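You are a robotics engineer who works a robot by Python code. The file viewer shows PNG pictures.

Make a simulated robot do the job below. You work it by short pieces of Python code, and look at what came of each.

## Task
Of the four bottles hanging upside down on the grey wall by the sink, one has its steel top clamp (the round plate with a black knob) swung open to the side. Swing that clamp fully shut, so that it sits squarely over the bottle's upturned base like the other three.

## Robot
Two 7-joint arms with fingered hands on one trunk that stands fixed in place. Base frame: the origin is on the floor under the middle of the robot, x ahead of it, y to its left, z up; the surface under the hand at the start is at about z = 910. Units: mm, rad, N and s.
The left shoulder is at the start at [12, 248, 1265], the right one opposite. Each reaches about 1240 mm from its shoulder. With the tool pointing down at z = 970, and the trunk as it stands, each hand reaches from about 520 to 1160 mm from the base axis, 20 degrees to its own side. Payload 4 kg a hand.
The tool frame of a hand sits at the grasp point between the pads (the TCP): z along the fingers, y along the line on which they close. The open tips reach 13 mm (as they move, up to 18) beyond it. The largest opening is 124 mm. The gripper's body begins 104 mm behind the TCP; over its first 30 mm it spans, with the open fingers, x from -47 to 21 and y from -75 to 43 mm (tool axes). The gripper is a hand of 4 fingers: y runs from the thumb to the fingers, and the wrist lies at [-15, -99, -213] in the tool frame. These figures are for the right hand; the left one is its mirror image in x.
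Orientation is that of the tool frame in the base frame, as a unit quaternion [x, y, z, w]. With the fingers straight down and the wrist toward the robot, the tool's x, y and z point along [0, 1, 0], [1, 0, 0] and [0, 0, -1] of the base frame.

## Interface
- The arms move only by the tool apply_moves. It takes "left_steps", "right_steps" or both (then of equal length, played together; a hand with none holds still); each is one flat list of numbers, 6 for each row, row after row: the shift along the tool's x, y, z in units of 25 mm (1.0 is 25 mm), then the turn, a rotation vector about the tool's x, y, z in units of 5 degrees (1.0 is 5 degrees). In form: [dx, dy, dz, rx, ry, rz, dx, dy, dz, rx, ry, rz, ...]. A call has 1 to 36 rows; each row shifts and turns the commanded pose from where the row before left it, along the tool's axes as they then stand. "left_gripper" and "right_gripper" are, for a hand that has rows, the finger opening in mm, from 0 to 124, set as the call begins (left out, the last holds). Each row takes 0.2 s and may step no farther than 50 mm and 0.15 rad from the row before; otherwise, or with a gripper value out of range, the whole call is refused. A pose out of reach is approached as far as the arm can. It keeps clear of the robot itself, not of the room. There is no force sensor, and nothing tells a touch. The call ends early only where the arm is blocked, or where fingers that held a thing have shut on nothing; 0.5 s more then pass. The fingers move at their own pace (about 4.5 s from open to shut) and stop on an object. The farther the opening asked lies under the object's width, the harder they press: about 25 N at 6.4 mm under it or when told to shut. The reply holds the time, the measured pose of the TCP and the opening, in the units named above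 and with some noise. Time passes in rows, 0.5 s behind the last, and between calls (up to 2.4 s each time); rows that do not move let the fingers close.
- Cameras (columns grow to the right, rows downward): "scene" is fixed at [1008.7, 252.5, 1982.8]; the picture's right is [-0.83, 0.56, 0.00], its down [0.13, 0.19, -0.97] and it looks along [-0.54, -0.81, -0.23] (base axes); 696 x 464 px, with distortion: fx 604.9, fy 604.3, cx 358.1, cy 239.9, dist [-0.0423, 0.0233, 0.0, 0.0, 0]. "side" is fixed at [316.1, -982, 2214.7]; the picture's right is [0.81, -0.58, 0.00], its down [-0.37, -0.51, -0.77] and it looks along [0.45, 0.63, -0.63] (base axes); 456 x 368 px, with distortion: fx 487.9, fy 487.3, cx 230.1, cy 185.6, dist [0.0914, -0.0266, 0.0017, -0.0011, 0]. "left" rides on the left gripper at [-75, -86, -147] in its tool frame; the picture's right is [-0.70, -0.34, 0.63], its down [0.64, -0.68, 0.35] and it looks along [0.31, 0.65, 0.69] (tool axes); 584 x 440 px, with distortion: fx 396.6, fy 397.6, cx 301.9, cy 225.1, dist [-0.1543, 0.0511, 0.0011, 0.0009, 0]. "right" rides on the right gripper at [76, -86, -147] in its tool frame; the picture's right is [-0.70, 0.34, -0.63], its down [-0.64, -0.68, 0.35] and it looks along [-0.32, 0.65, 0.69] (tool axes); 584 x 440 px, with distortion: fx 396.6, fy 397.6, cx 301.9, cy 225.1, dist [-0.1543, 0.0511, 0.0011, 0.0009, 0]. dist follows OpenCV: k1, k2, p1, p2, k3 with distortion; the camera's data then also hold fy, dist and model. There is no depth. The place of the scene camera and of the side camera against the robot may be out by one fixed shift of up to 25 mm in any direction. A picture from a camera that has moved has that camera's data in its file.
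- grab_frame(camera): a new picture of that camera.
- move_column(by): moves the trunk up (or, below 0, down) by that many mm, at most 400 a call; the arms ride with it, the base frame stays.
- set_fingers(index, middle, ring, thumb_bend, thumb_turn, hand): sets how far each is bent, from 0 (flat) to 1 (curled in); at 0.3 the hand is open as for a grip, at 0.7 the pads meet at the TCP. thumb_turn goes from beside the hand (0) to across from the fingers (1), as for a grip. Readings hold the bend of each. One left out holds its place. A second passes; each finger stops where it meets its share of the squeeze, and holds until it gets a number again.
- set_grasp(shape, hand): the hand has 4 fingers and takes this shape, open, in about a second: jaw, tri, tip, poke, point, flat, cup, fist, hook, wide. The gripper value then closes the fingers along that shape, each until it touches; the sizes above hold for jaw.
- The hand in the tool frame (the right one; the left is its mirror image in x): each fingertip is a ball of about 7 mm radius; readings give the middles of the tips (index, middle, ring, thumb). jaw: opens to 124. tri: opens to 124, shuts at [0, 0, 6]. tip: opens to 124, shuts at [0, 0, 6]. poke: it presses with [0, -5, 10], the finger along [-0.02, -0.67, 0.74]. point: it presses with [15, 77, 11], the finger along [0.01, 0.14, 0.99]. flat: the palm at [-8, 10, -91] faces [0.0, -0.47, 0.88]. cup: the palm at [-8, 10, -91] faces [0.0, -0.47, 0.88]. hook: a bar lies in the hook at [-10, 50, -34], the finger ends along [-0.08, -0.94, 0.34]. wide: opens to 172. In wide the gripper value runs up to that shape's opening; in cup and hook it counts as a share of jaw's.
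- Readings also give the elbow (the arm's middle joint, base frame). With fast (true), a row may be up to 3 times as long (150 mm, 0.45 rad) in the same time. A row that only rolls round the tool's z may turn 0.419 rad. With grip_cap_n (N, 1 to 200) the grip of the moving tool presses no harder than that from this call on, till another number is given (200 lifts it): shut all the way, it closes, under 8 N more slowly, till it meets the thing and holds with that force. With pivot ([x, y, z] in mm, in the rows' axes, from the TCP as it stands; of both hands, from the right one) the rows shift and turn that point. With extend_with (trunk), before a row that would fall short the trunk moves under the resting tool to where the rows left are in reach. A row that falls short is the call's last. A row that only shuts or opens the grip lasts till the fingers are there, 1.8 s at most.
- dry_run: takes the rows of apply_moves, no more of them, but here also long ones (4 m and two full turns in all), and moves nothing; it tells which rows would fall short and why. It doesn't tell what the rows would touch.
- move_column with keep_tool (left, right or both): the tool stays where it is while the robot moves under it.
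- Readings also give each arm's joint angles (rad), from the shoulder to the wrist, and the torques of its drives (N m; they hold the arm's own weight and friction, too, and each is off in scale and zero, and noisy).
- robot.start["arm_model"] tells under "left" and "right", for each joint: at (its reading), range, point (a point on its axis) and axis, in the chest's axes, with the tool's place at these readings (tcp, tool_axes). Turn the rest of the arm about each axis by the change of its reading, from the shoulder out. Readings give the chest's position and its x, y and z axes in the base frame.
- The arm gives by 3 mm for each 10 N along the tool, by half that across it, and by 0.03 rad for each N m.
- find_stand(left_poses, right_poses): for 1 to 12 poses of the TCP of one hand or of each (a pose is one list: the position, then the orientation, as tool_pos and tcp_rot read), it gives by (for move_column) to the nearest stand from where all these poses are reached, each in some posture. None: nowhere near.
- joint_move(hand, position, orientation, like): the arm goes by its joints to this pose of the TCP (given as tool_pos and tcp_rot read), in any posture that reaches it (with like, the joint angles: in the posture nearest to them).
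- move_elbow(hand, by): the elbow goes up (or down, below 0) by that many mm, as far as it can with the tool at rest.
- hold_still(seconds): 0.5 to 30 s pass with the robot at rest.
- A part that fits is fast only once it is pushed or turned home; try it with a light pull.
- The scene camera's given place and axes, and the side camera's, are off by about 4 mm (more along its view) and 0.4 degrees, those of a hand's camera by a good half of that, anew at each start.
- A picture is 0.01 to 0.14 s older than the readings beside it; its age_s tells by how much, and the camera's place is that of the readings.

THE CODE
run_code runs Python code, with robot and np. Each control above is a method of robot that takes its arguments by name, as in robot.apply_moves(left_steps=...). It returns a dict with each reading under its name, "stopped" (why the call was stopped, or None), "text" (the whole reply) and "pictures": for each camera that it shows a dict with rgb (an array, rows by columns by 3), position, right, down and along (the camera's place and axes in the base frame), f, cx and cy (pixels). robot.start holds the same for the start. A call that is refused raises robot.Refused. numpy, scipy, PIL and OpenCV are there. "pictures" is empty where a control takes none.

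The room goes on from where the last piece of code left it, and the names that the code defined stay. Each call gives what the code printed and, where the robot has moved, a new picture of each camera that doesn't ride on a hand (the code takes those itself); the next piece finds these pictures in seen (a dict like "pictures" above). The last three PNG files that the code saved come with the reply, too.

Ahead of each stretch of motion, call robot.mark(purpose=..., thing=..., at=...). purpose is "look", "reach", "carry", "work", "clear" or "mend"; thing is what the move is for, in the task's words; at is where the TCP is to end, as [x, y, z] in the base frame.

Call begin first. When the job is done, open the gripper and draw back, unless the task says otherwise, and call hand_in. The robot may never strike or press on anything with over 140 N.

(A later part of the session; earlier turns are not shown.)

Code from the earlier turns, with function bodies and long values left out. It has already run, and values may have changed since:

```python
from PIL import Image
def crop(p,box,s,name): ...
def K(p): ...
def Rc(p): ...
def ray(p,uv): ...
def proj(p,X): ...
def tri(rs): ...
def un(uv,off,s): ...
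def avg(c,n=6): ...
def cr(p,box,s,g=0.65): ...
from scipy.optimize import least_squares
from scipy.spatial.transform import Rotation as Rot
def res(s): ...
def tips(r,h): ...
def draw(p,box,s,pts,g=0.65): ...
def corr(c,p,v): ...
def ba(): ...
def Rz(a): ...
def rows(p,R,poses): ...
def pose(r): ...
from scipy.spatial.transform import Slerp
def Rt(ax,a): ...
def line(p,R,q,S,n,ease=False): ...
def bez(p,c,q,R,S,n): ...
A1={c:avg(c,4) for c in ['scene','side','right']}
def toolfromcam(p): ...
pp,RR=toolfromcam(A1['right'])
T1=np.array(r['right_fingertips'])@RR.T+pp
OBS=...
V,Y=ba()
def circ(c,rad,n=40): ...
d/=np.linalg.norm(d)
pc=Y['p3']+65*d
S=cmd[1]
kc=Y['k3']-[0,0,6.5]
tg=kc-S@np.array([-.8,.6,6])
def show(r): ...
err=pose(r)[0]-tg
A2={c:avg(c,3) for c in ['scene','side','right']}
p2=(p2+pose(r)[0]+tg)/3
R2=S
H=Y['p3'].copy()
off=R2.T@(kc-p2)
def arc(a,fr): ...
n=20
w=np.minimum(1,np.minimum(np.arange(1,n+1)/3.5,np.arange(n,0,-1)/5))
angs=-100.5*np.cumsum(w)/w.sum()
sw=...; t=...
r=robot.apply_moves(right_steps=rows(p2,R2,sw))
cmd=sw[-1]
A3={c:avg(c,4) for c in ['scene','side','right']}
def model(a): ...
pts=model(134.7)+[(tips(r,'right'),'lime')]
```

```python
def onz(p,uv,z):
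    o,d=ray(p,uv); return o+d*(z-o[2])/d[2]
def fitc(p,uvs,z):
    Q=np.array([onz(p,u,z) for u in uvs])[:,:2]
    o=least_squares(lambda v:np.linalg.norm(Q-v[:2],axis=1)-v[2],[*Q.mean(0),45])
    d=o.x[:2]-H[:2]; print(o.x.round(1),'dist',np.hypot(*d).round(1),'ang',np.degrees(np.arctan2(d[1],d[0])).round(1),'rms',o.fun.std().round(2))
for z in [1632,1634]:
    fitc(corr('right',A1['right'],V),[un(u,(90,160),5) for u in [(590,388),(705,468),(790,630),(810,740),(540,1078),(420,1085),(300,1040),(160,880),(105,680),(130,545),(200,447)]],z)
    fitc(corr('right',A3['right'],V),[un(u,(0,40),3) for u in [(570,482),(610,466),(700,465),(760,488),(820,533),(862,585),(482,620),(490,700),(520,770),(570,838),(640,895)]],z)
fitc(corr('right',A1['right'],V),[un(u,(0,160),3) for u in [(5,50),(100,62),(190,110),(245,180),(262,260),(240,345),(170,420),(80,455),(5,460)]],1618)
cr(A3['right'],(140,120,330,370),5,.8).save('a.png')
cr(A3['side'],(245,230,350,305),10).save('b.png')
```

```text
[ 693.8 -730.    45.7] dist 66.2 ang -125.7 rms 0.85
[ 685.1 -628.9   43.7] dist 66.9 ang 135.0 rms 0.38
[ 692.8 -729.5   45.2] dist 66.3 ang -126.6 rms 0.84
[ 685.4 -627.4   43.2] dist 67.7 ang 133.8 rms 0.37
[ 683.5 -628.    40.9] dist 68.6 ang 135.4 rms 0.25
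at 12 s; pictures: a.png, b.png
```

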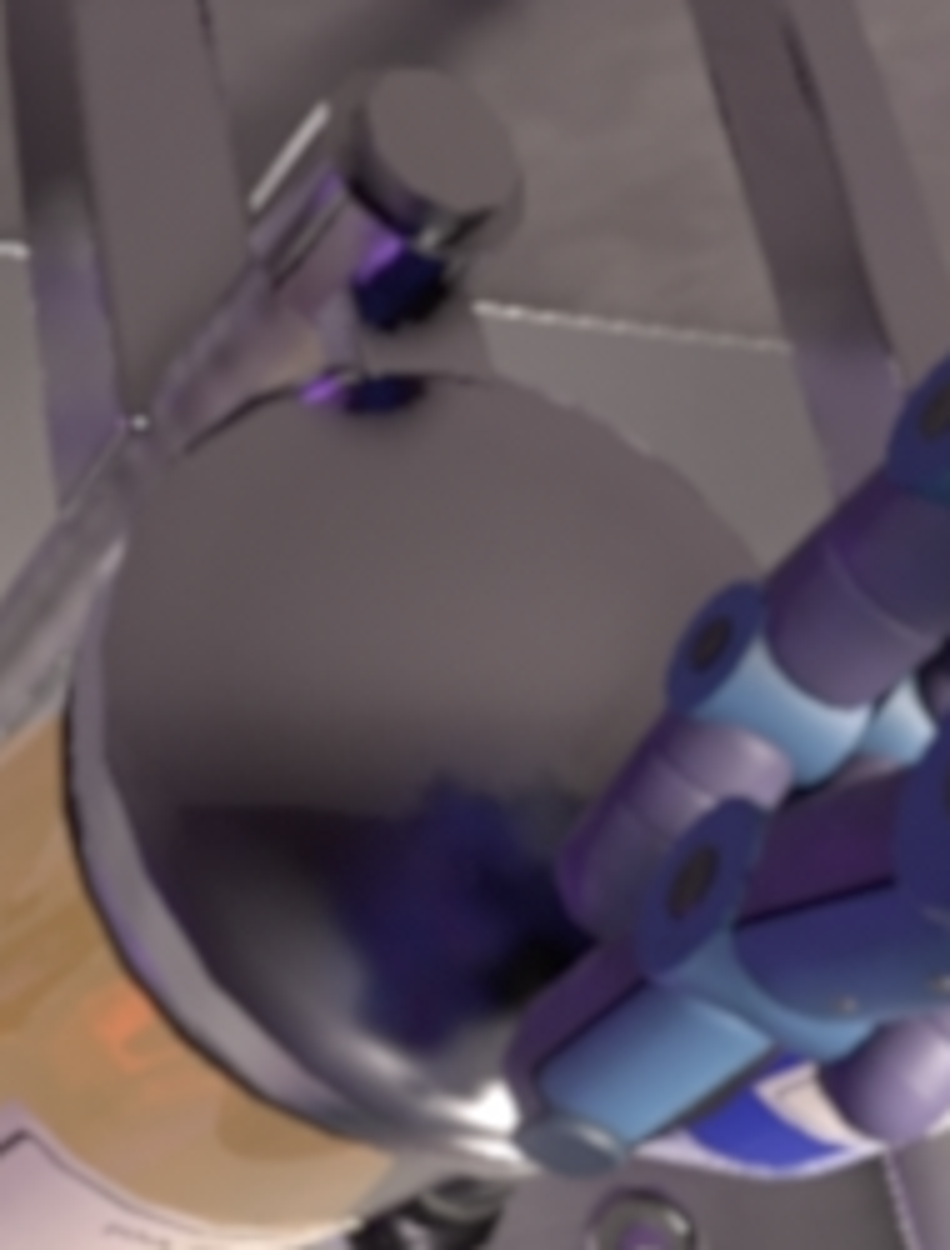

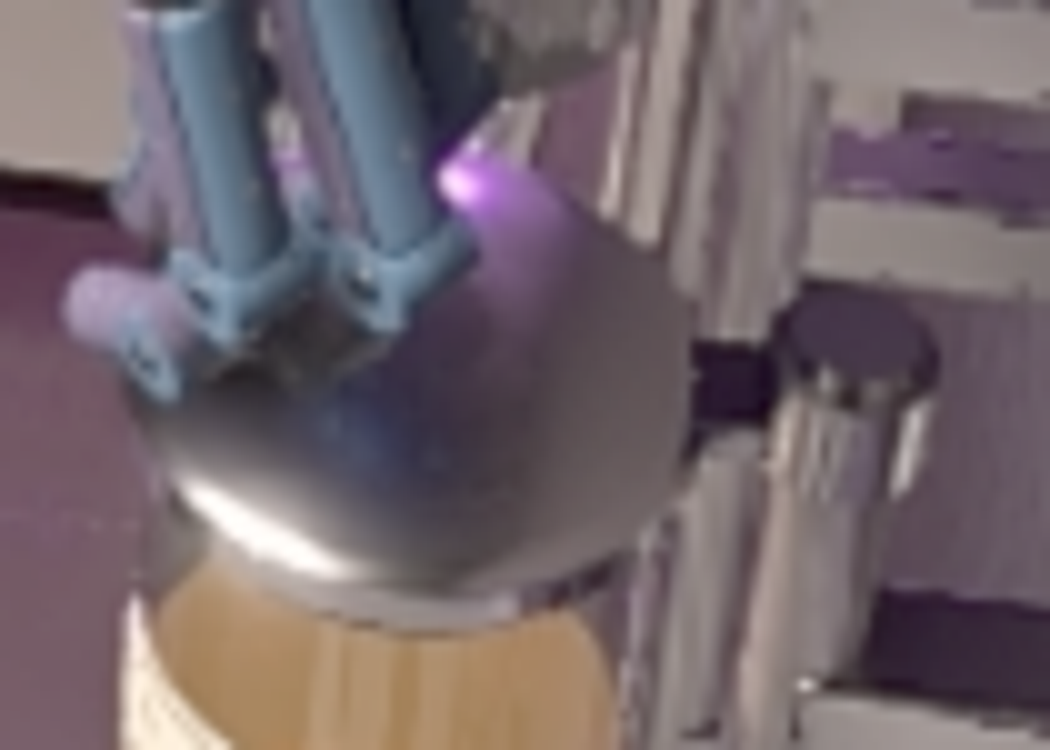

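```python
def fit3(sets,Hh,z0):
    def f(v):
        out=[]
        for p,uvs,dz,s in sets:
            Q=np.array([onz(p,u,v[2]-dz*v[4]) for u in uvs])[:,:2]
            out+=list((np.linalg.norm(Q-v[:2],axis=1)-v[3])/s)
        out.append((v[4]-8)/1)
        return out
    o=least_squares(f,[Hh[0]-47,Hh[1]+47,z0,44,8]); d=o.x[:2]-Hh[:2]
    print(o.x.round(1),'dist',np.hypot(*d).round(1),'ang',np.degrees(np.arctan2(d[1],d[0])).round(1),'rms',np.std(o.fun).round(2))
U=lambda L,o,s:[un(u,o,s) for u in L]
cR=corr('right',A3['right'],V);cS=corr('side',A3['side'],V);cC=corr('scene',A3['scene'],V)
fit3([(cR,U([(195,450),(270,402),(430,380),(500,378),(580,408),(680,478),(755,565),(108,620),(108,750),(160,900),(220,990),(300,1070)],(140,120),5),0,.5),
(cR,U([(78,700),(85,820),(130,940),(190,1025),(280,1105)],(140,120),5),1,.5),
(cS,U([(545,178),(620,228),(680,295),(693,400),(665,490),(590,560),(500,592),(400,595),(300,575),(135,400)],(245,230),10),0,1),
(cS,U([(330,612),(430,632),(520,622),(600,590)],(245,230),10),1,1),
(cC,U([(228,460),(633,435),(430,380),(420,518),(330,515),(520,497)],(160,255),7),0,2),
(cC,U([(420,555),(330,552)],(160,255),7),1,2)],H,1632)
fit3([(cS,U([(400,522),(500,565),(555,630),(572,700),(540,770),(460,820),(360,832),(250,820),(130,750),(87,650)],(260,130),10),0,1),
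(cS,U([(250,868),(360,882),(460,865)],(260,130),10),1,1),
(cC,U([(552,465),(823,435),(680,392),(680,507),(600,503),(760,483)],(0,250),4),0,2),
(cC,U([(680,534),(600,530)],(0,250),4),1,2)],Y['p2'],1632)
print(onz(cR,un((437,140),(140,120),5),H[2]),onz(cS,un((855,328),(245,230),10),H[2]),H,Y['b3'])
```

```text
[ 682.3 -629.1 1632.2   46.     8.8] dist 68.7 ang 136.7 rms 1.32
[ 801.3 -513.5 1632.8   44.8   10.5] dist 65.8 ang 135.7 rms 0.92
[ 732.58670883 -675.46960509 1646.0336593 ] [ 733.93959526 -674.1803797  1646.0336593 ] [ 732.34832021 -676.21301479 1646.0336593 ] [ 685.59783379 -630.10236264 1617.94692108]
at 12 s; pictures: none, as the robot has not moved
```

```python
def arc2(a):
    Q=cmd[1]; return H+Rz(a)@(kc-H)-Q@off,Q
ps=[arc2(-101.6),arc2(-102.7)]
robot.mark(purpose='work',thing='top clamp of the whisky bottle, pressed home',at=[float(x) for x in ps[-1][0]])
r=robot.apply_moves(right_steps=rows(*cmd,ps)); show(r); cmd=ps[-1]; print(cmd[0])
A4={c:avg(c,4) for c in ['scene','side','right']}
def two(a,b,box,s,name):
    i,j=draw(a,box,s,model(134.7)),draw(b,box,s,model(134.7))
    Image.fromarray(np.vstack([np.array(i),np.array(j)])).save(name)
two(cR,corr('right',A4['right'],V),(100,150,360,370),3,'a.png')
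two(cS,corr('side',A4['side'],V),(245,240,350,300),10,'b.png')
two(cC,corr('scene',A4['scene'],V),(170,290,270,345),10,'c.png')
```

```text
stopped None
time_s 12.6
right_tool_pos [665.3, -601.7, 1658.0]
right_tcp_rot [0.998, 0.04, 0.043, 0.033]
right_finger_gap 7.0
right_bend [0.7, 0.65, 0.7, 0.68, 1.0]
right_fingertips [[6.6, 8.3, 4.7], [-9.8, 14.6, 5.6], [-25.0, 6.0, 0.0], [-0.7, -10.3, 7.4]]
right_joint angles [-0.298, 2.559, 0.504, 1.117, 1.698, -1.794, 1.431]
right_joint torques [24.51, 23.14, 8.6, -9.55, -0.05, 1.33, 0.75]
[ 667.27598174 -600.65546945 1657.71510493]
at 13 s; pictures: scene, side, a.png, b.png, c.png
```

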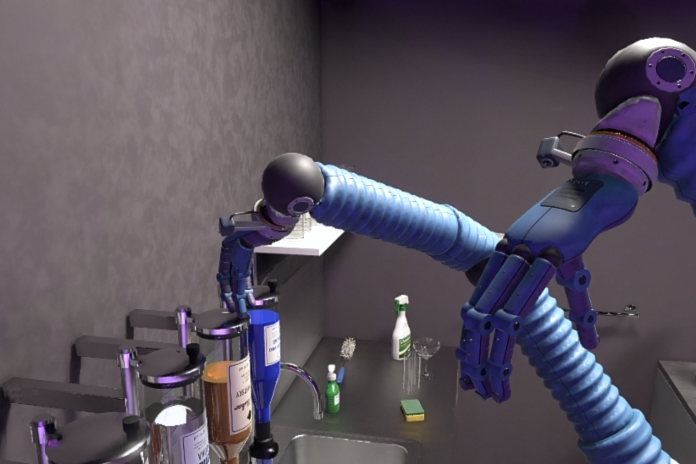

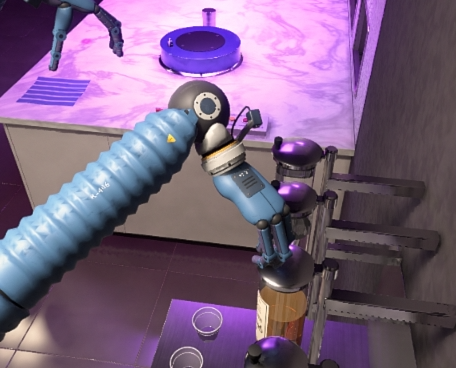

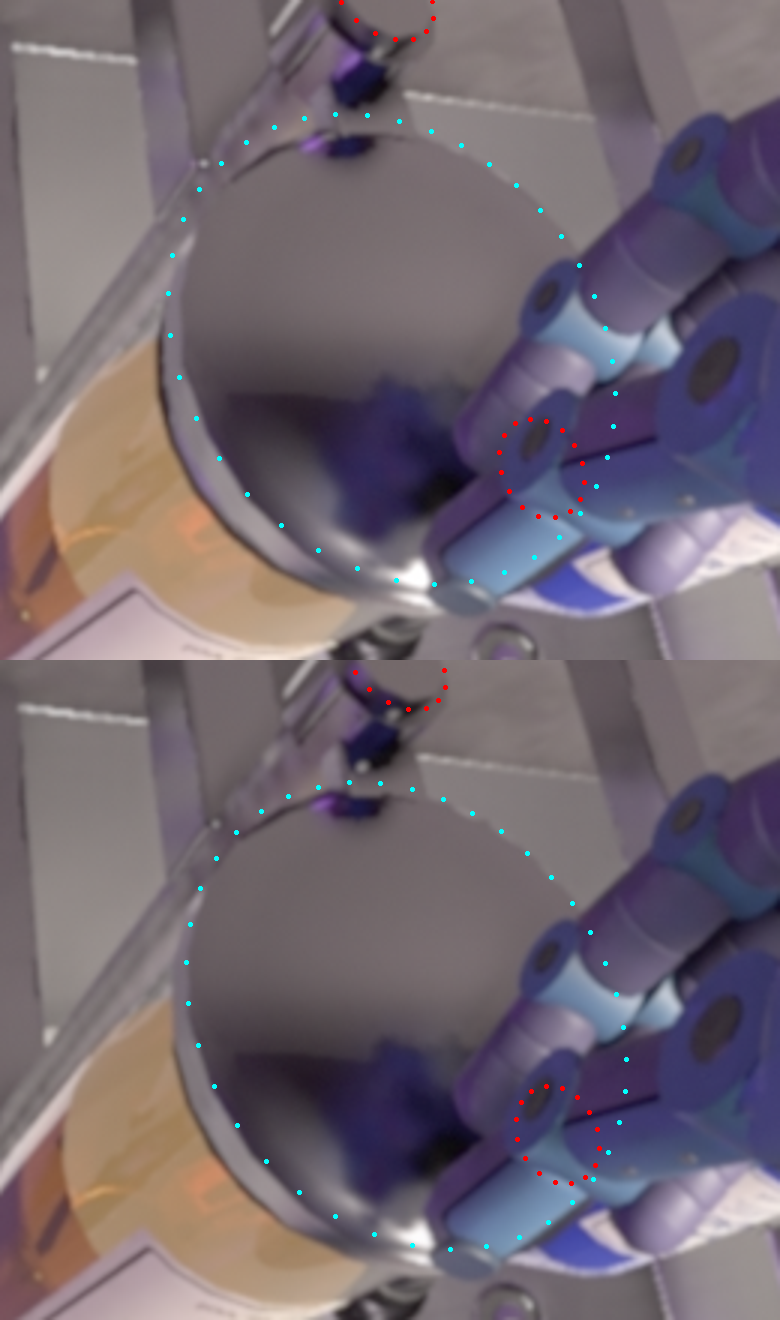

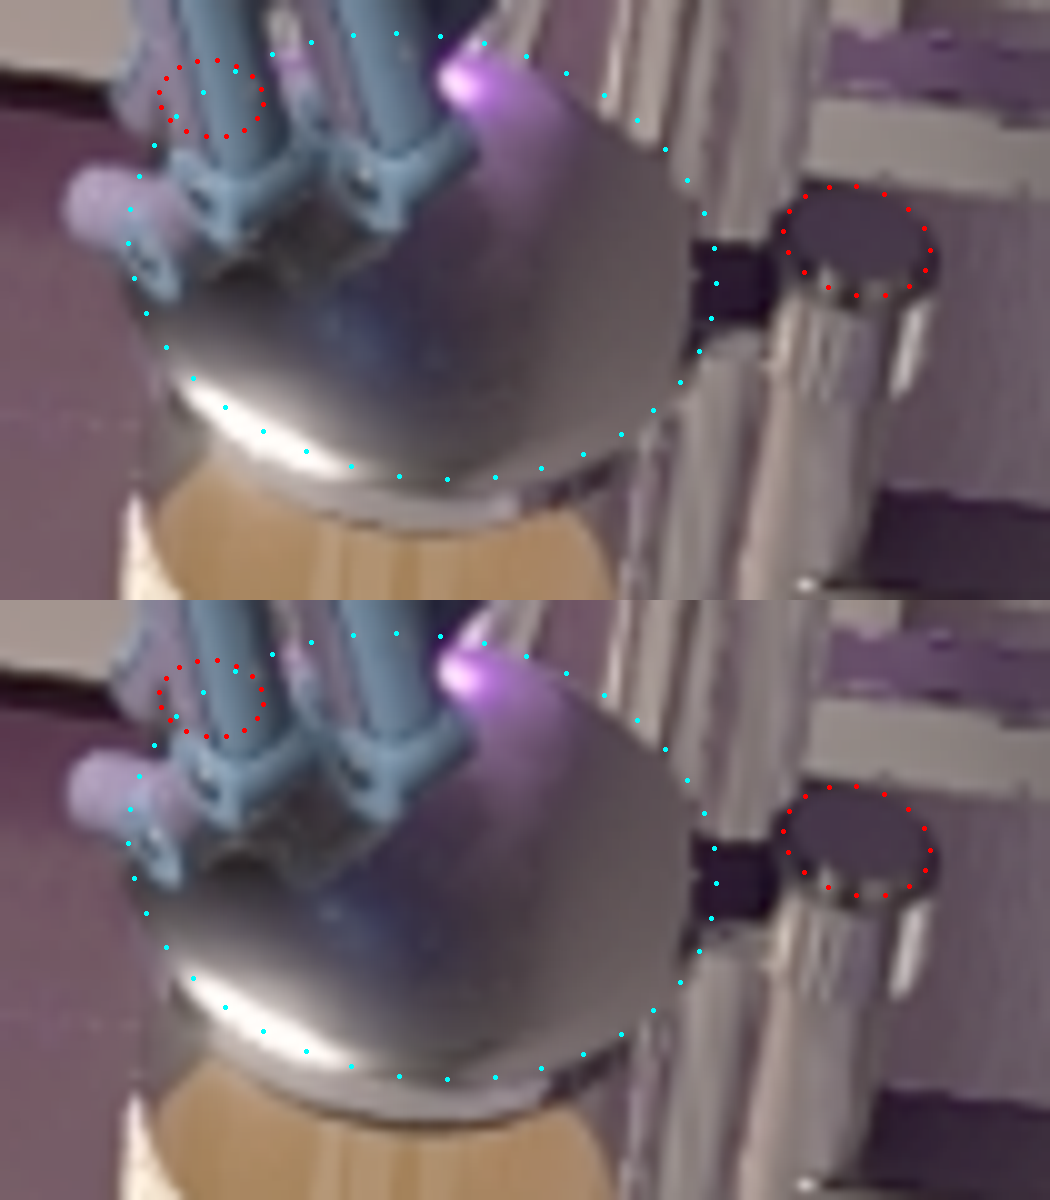

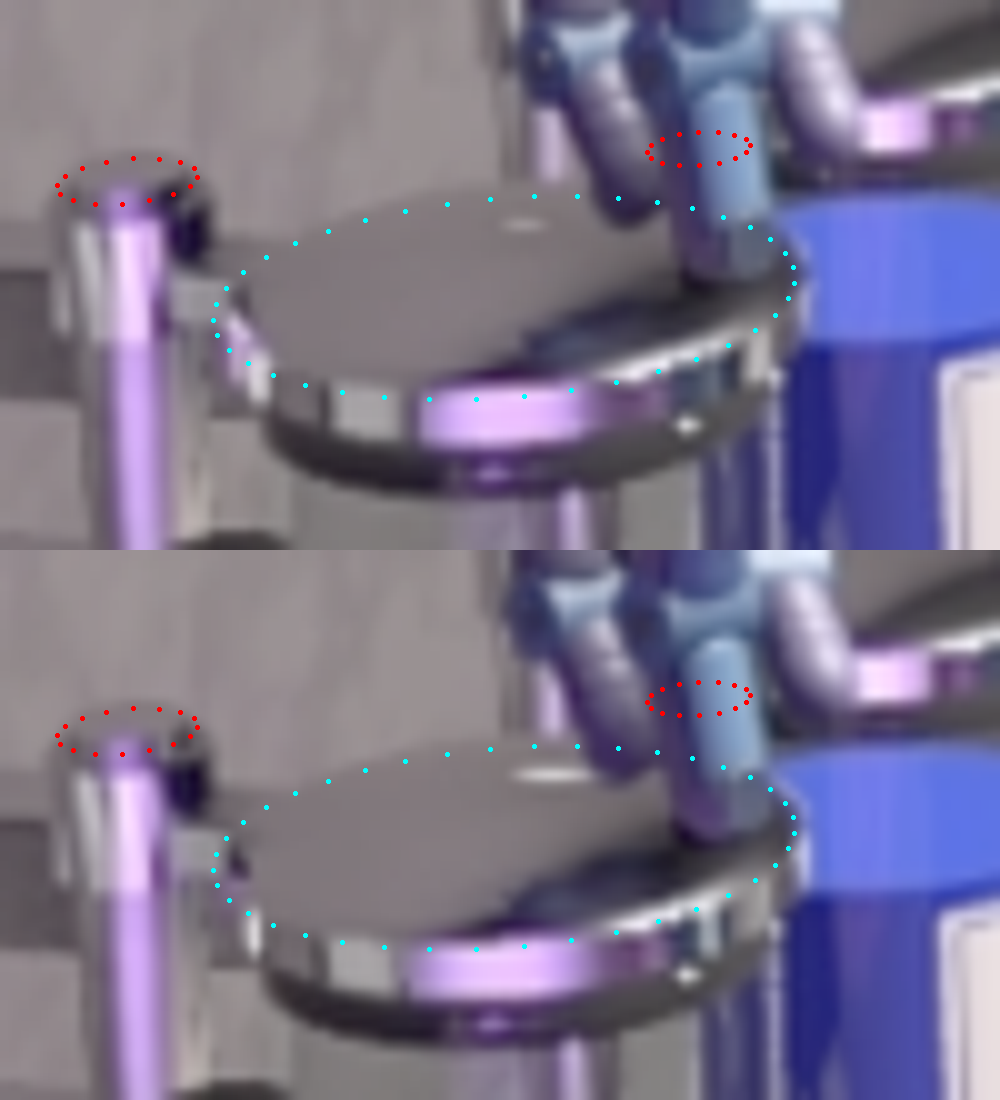

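```python
cR4=corr('right',A4['right'],V);cS4=corr('side',A4['side'],V)
fitc(cR4,U([(240,178),(290,148),(340,134),(400,136),(460,158),(520,197),(562,243),(195,290),(196,350),(215,420),(260,490),(320,550)],(100,150),3),1632)
fitc(cS4,U([(540,68),(620,118),(675,180),(692,290),(665,385),(590,452),(500,482),(400,485),(300,465),(135,295)],(245,240),10),1632)
fitc(cS4,U([(545,178),(620,228),(680,295),(693,400),(665,490),(590,560),(500,592),(400,595),(300,575),(135,400)],(245,230),10),1632)
print('bottle in side view'); fitc(cS4,U([(130,225),(200,125),(310,92),(450,140),(530,270),(470,380),(340,420),(200,365)],(245,240),8),1618)
cr(A4['right'],(60,110,340,410),4,.8).save('a.png')
cr(A4['scene'],(110,270,290,400),6).save('b.png')
```

```text
[ 686.1 -628.9   44.3] dist 66.1 ang 134.3 rms 0.3
[ 684.5 -629.6   45.4] dist 66.8 ang 135.8 rms 0.89
[ 683.3 -631.    45.3] dist 66.7 ang 137.3 rms 0.95
bottle in side view
[ 685.4 -630.5   40.1] dist 65.6 ang 135.7 rms 0.95
at 13 s; pictures: a.png, b.png
```

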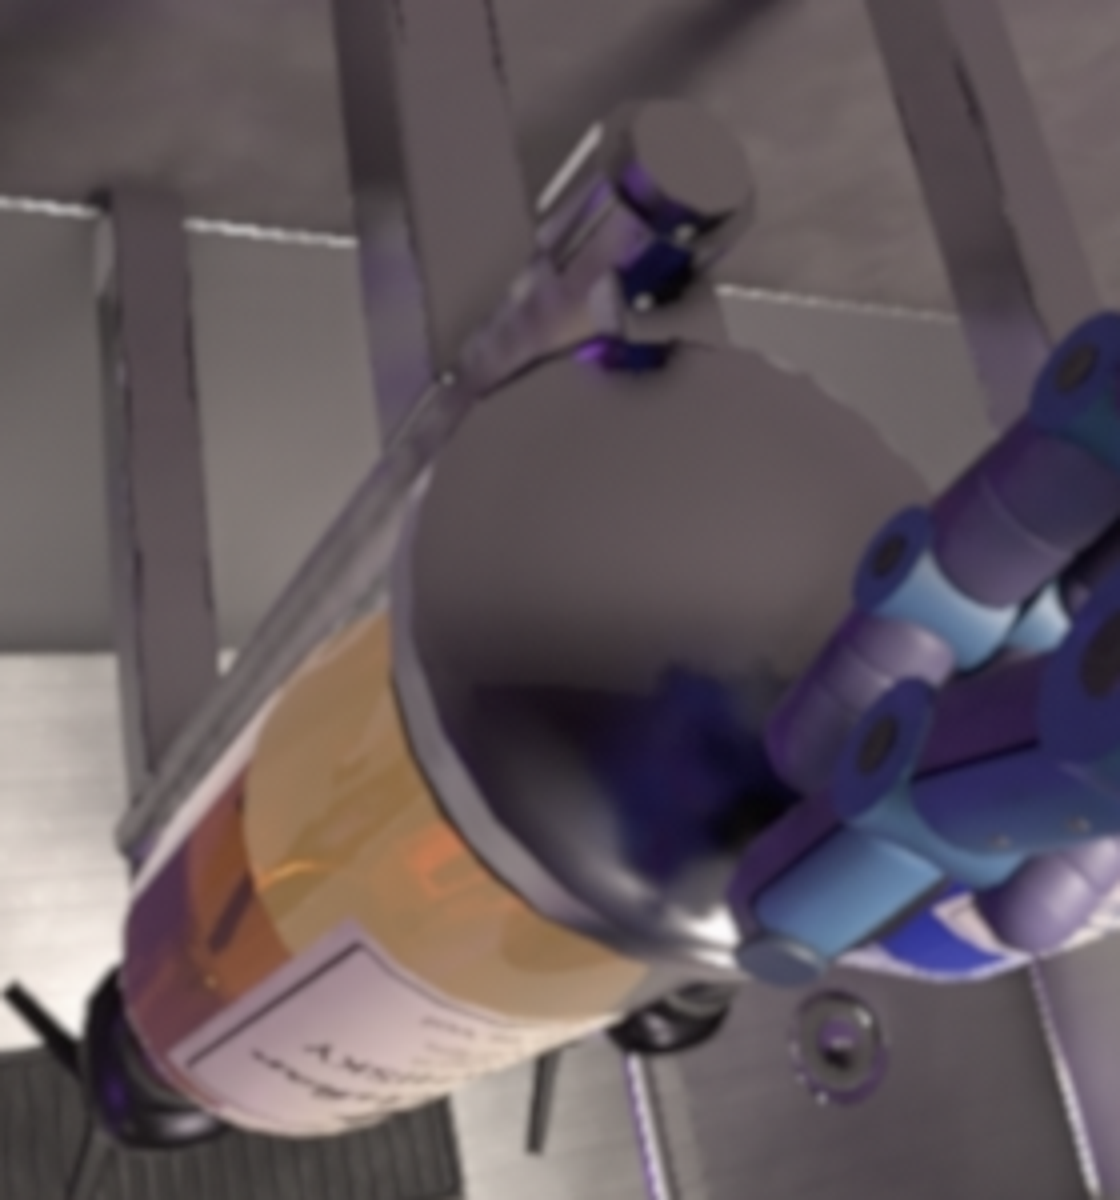

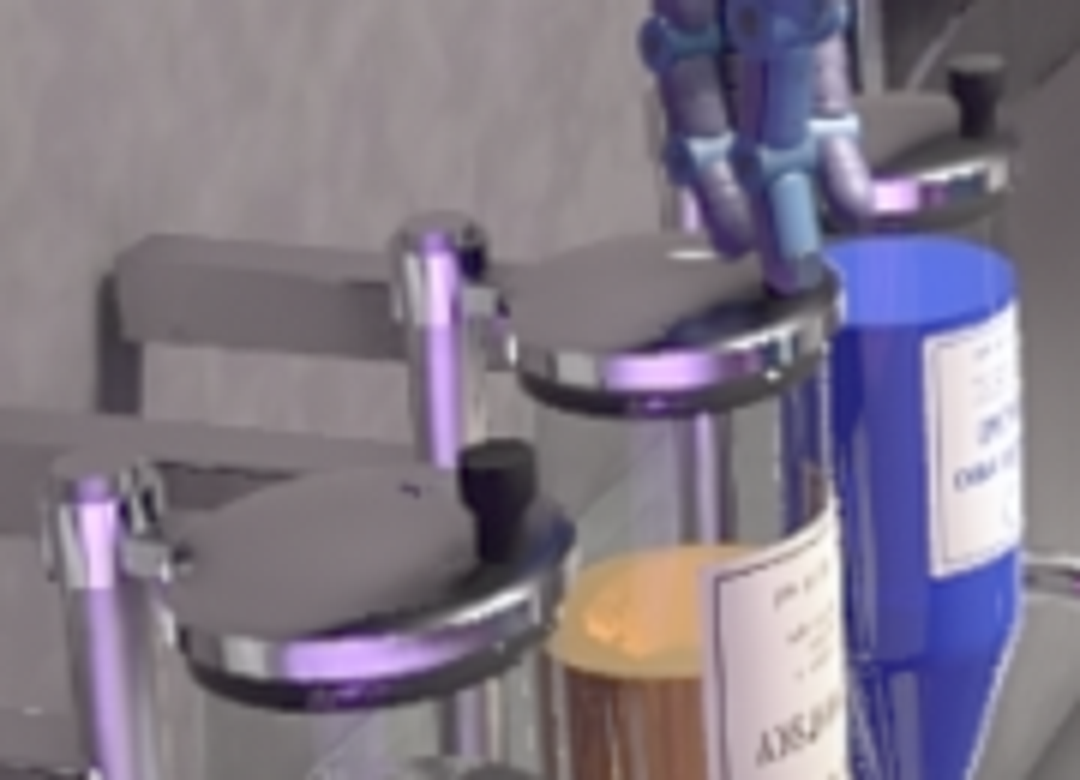

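```python
p,R=cmd
end=np.array([520,-560,1750.]); Re=Rz(45)@R
up=[(p+[0,0,z],R) for z in (6,18,32)]
sl=Slerp([0,1],Rot.from_matrix([R,Re])); q0=up[-1][0]; c=q0+[-15,0,35]
back=[((1-t)**2*q0+2*t*(1-t)*c+t*t*end,sl(t).as_matrix()) for t in (.17,.34,.5,.65,.78,.89,.96,1)]
st=rows(p,R,[(p,R)]*5+up+back)
t=robot.dry_run(right_steps=st)['text'];print(t)
if t.startswith('every row'):
    robot.mark(purpose='clear',thing='shut top clamp',at=[float(x) for x in end])
    r=robot.apply_moves(right_steps=[0.]*6,right_gripper=44); show(r)
    assert r['right_finger_gap']>34
    r=robot.apply_moves(right_steps=rows(p,R,up+back),right_gripper=90); show(r); cmd=back[-1]
    A5={c:avg(c,4) for c in ['scene','side','right']}
    draw(corr('right',A5['right'],V),(0,0,400,300),3,model(134.7)).save('a.png')
    draw(corr('side',A5['side'],V),(245,230,350,305),10,model(134.7)).save('b.png')
    draw(corr('scene',A5['scene'],V),(170,275,290,345),9,model(134.7)).save('c.png')
```

```text
every row is in reach
right fingertips at the last pose, as now bent (base frame): [[531.0, -560.0, 1747.0], [526.0, -578.0, 1745.0], [509.0, -583.0, 1748.0], [513.0, -554.0, 1742.0]]
stopped None
time_s 14.2
right_tool_pos [667.4, -600.2, 1657.3]
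right_tcp_rot [0.997, 0.042, 0.047, 0.035]
right_finger_gap 43.9
right_bend [0.56, 0.55, 0.56, 0.55, 1.0]
right_fingertips [[6.7, 28.3, 4.4], [-8.5, 30.4, 5.3], [-25.5, 29.4, -0.1], [-0.7, -30.6, 7.4]]
right_joint angles [-0.295, 2.557, 0.506, 1.124, 1.696, -1.789, 1.436]
right_joint torques [27.96, 22.89, 7.75, -10.33, -0.51, -0.06, 0.63]
stopped None
time_s 17.0
right_tool_pos [519.6, -562.1, 1749.4]
right_tcp_rot [0.905, 0.421, 0.053, 0.015]
right_finger_gap 90.0
right_bend [0.41, 0.41, 0.41, 0.41, 0.99]
right_fingertips [[7.5, 51.6, 4.8], [-8.7, 52.5, 4.7], [-25.3, 52.8, -0.2], [0.2, -53.7, 5.7]]
right_joint angles [-0.049, 2.328, 0.77, 1.311, 1.754, -1.74, 0.836]
right_joint torques [15.23, 28.1, 8.28, -7.89, -0.26, 0.35, 0.62]
at 17 s; pictures: scene, side, a.png, b.png, c.png
```

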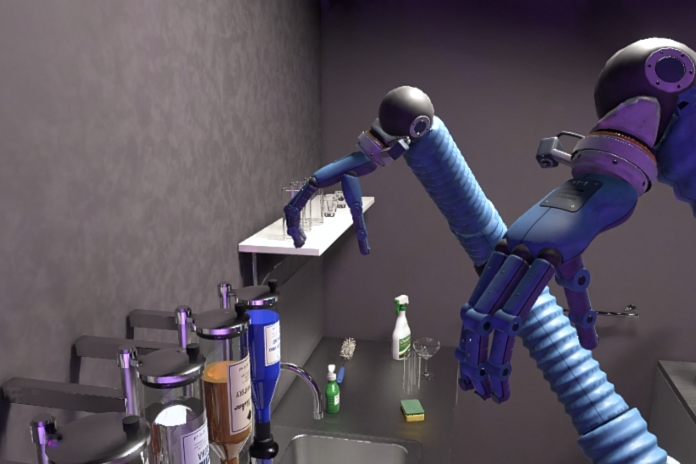

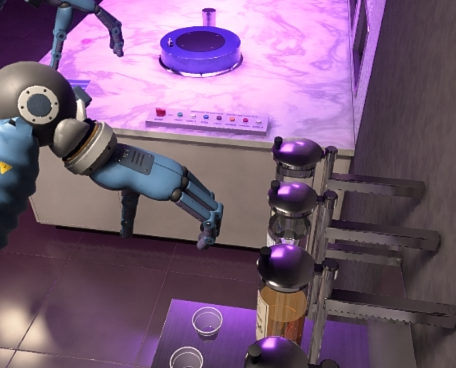

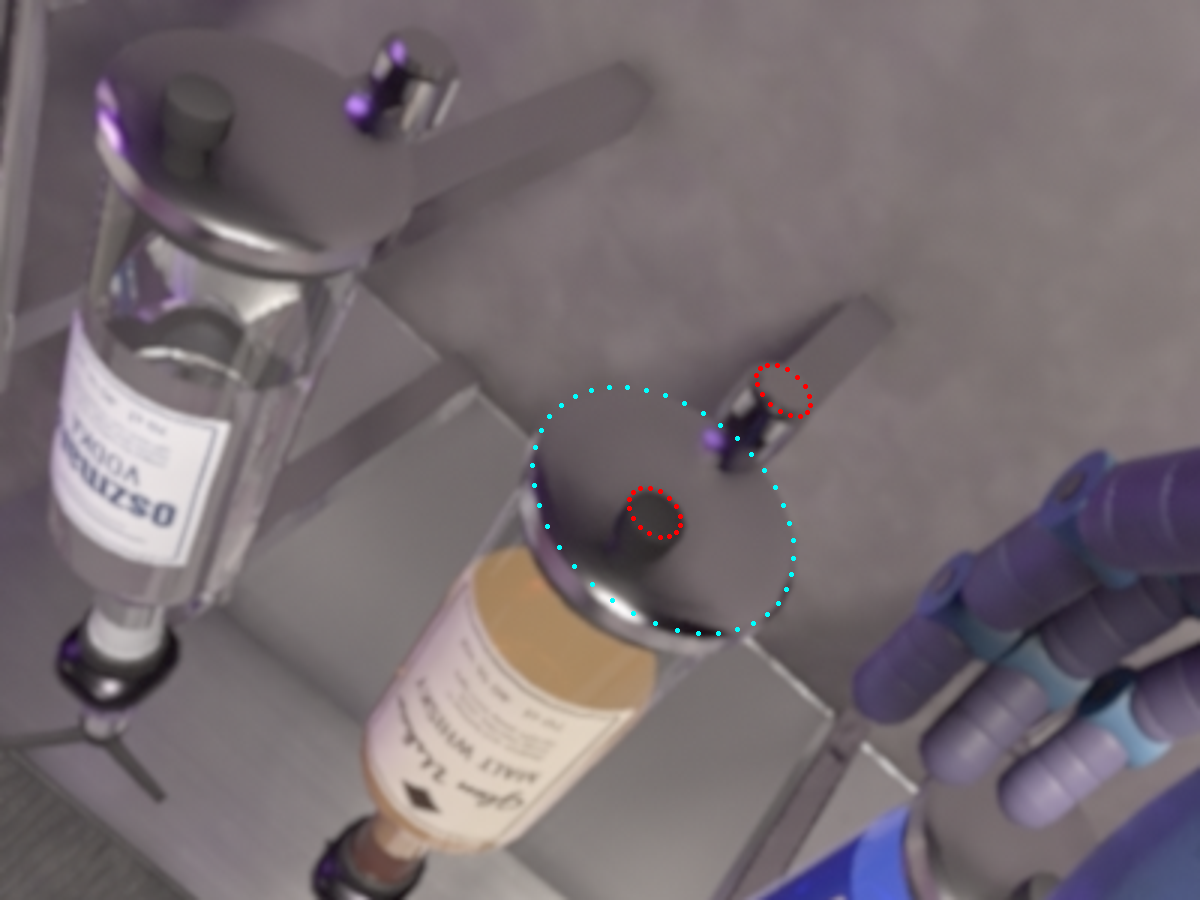

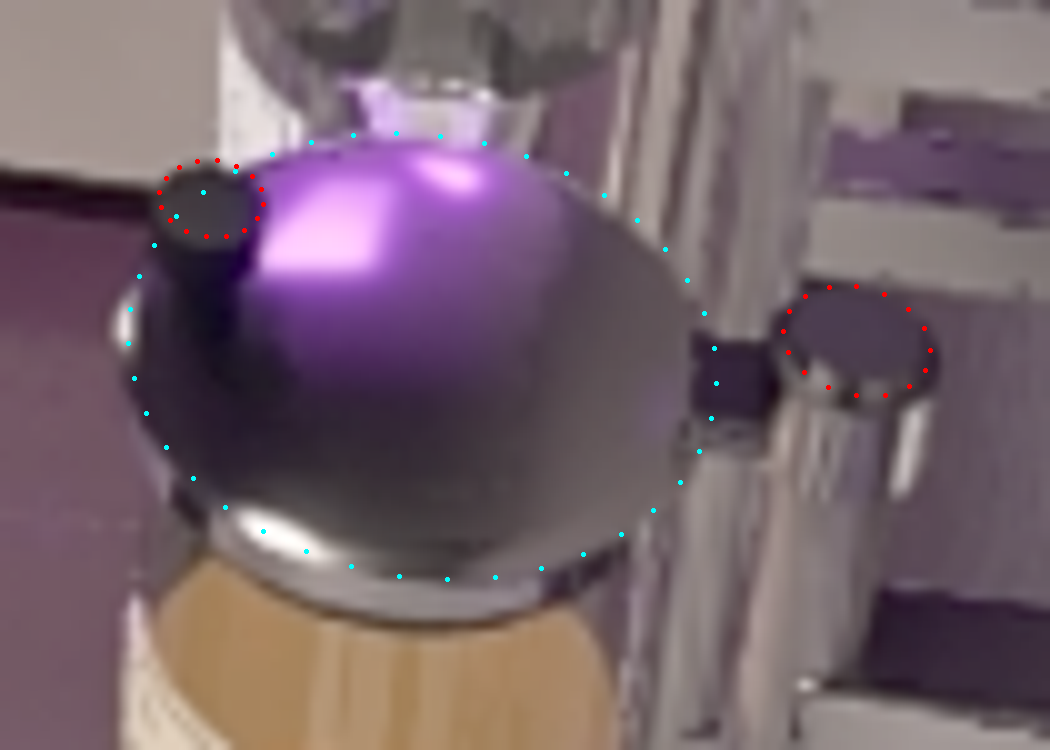

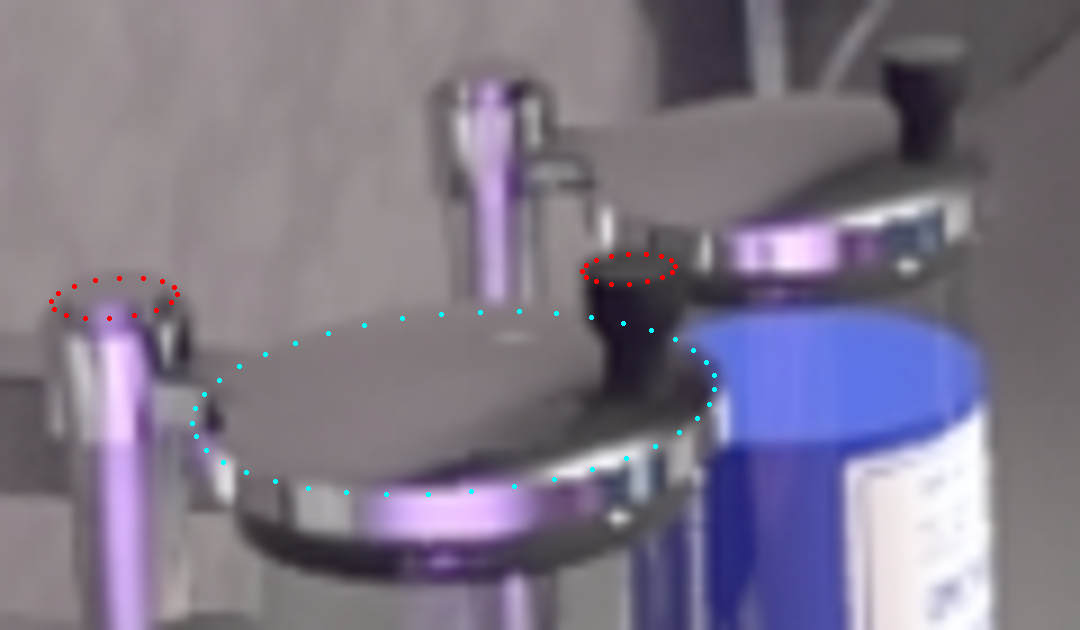

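Request:
hand_in()

```text
Handed in.
```

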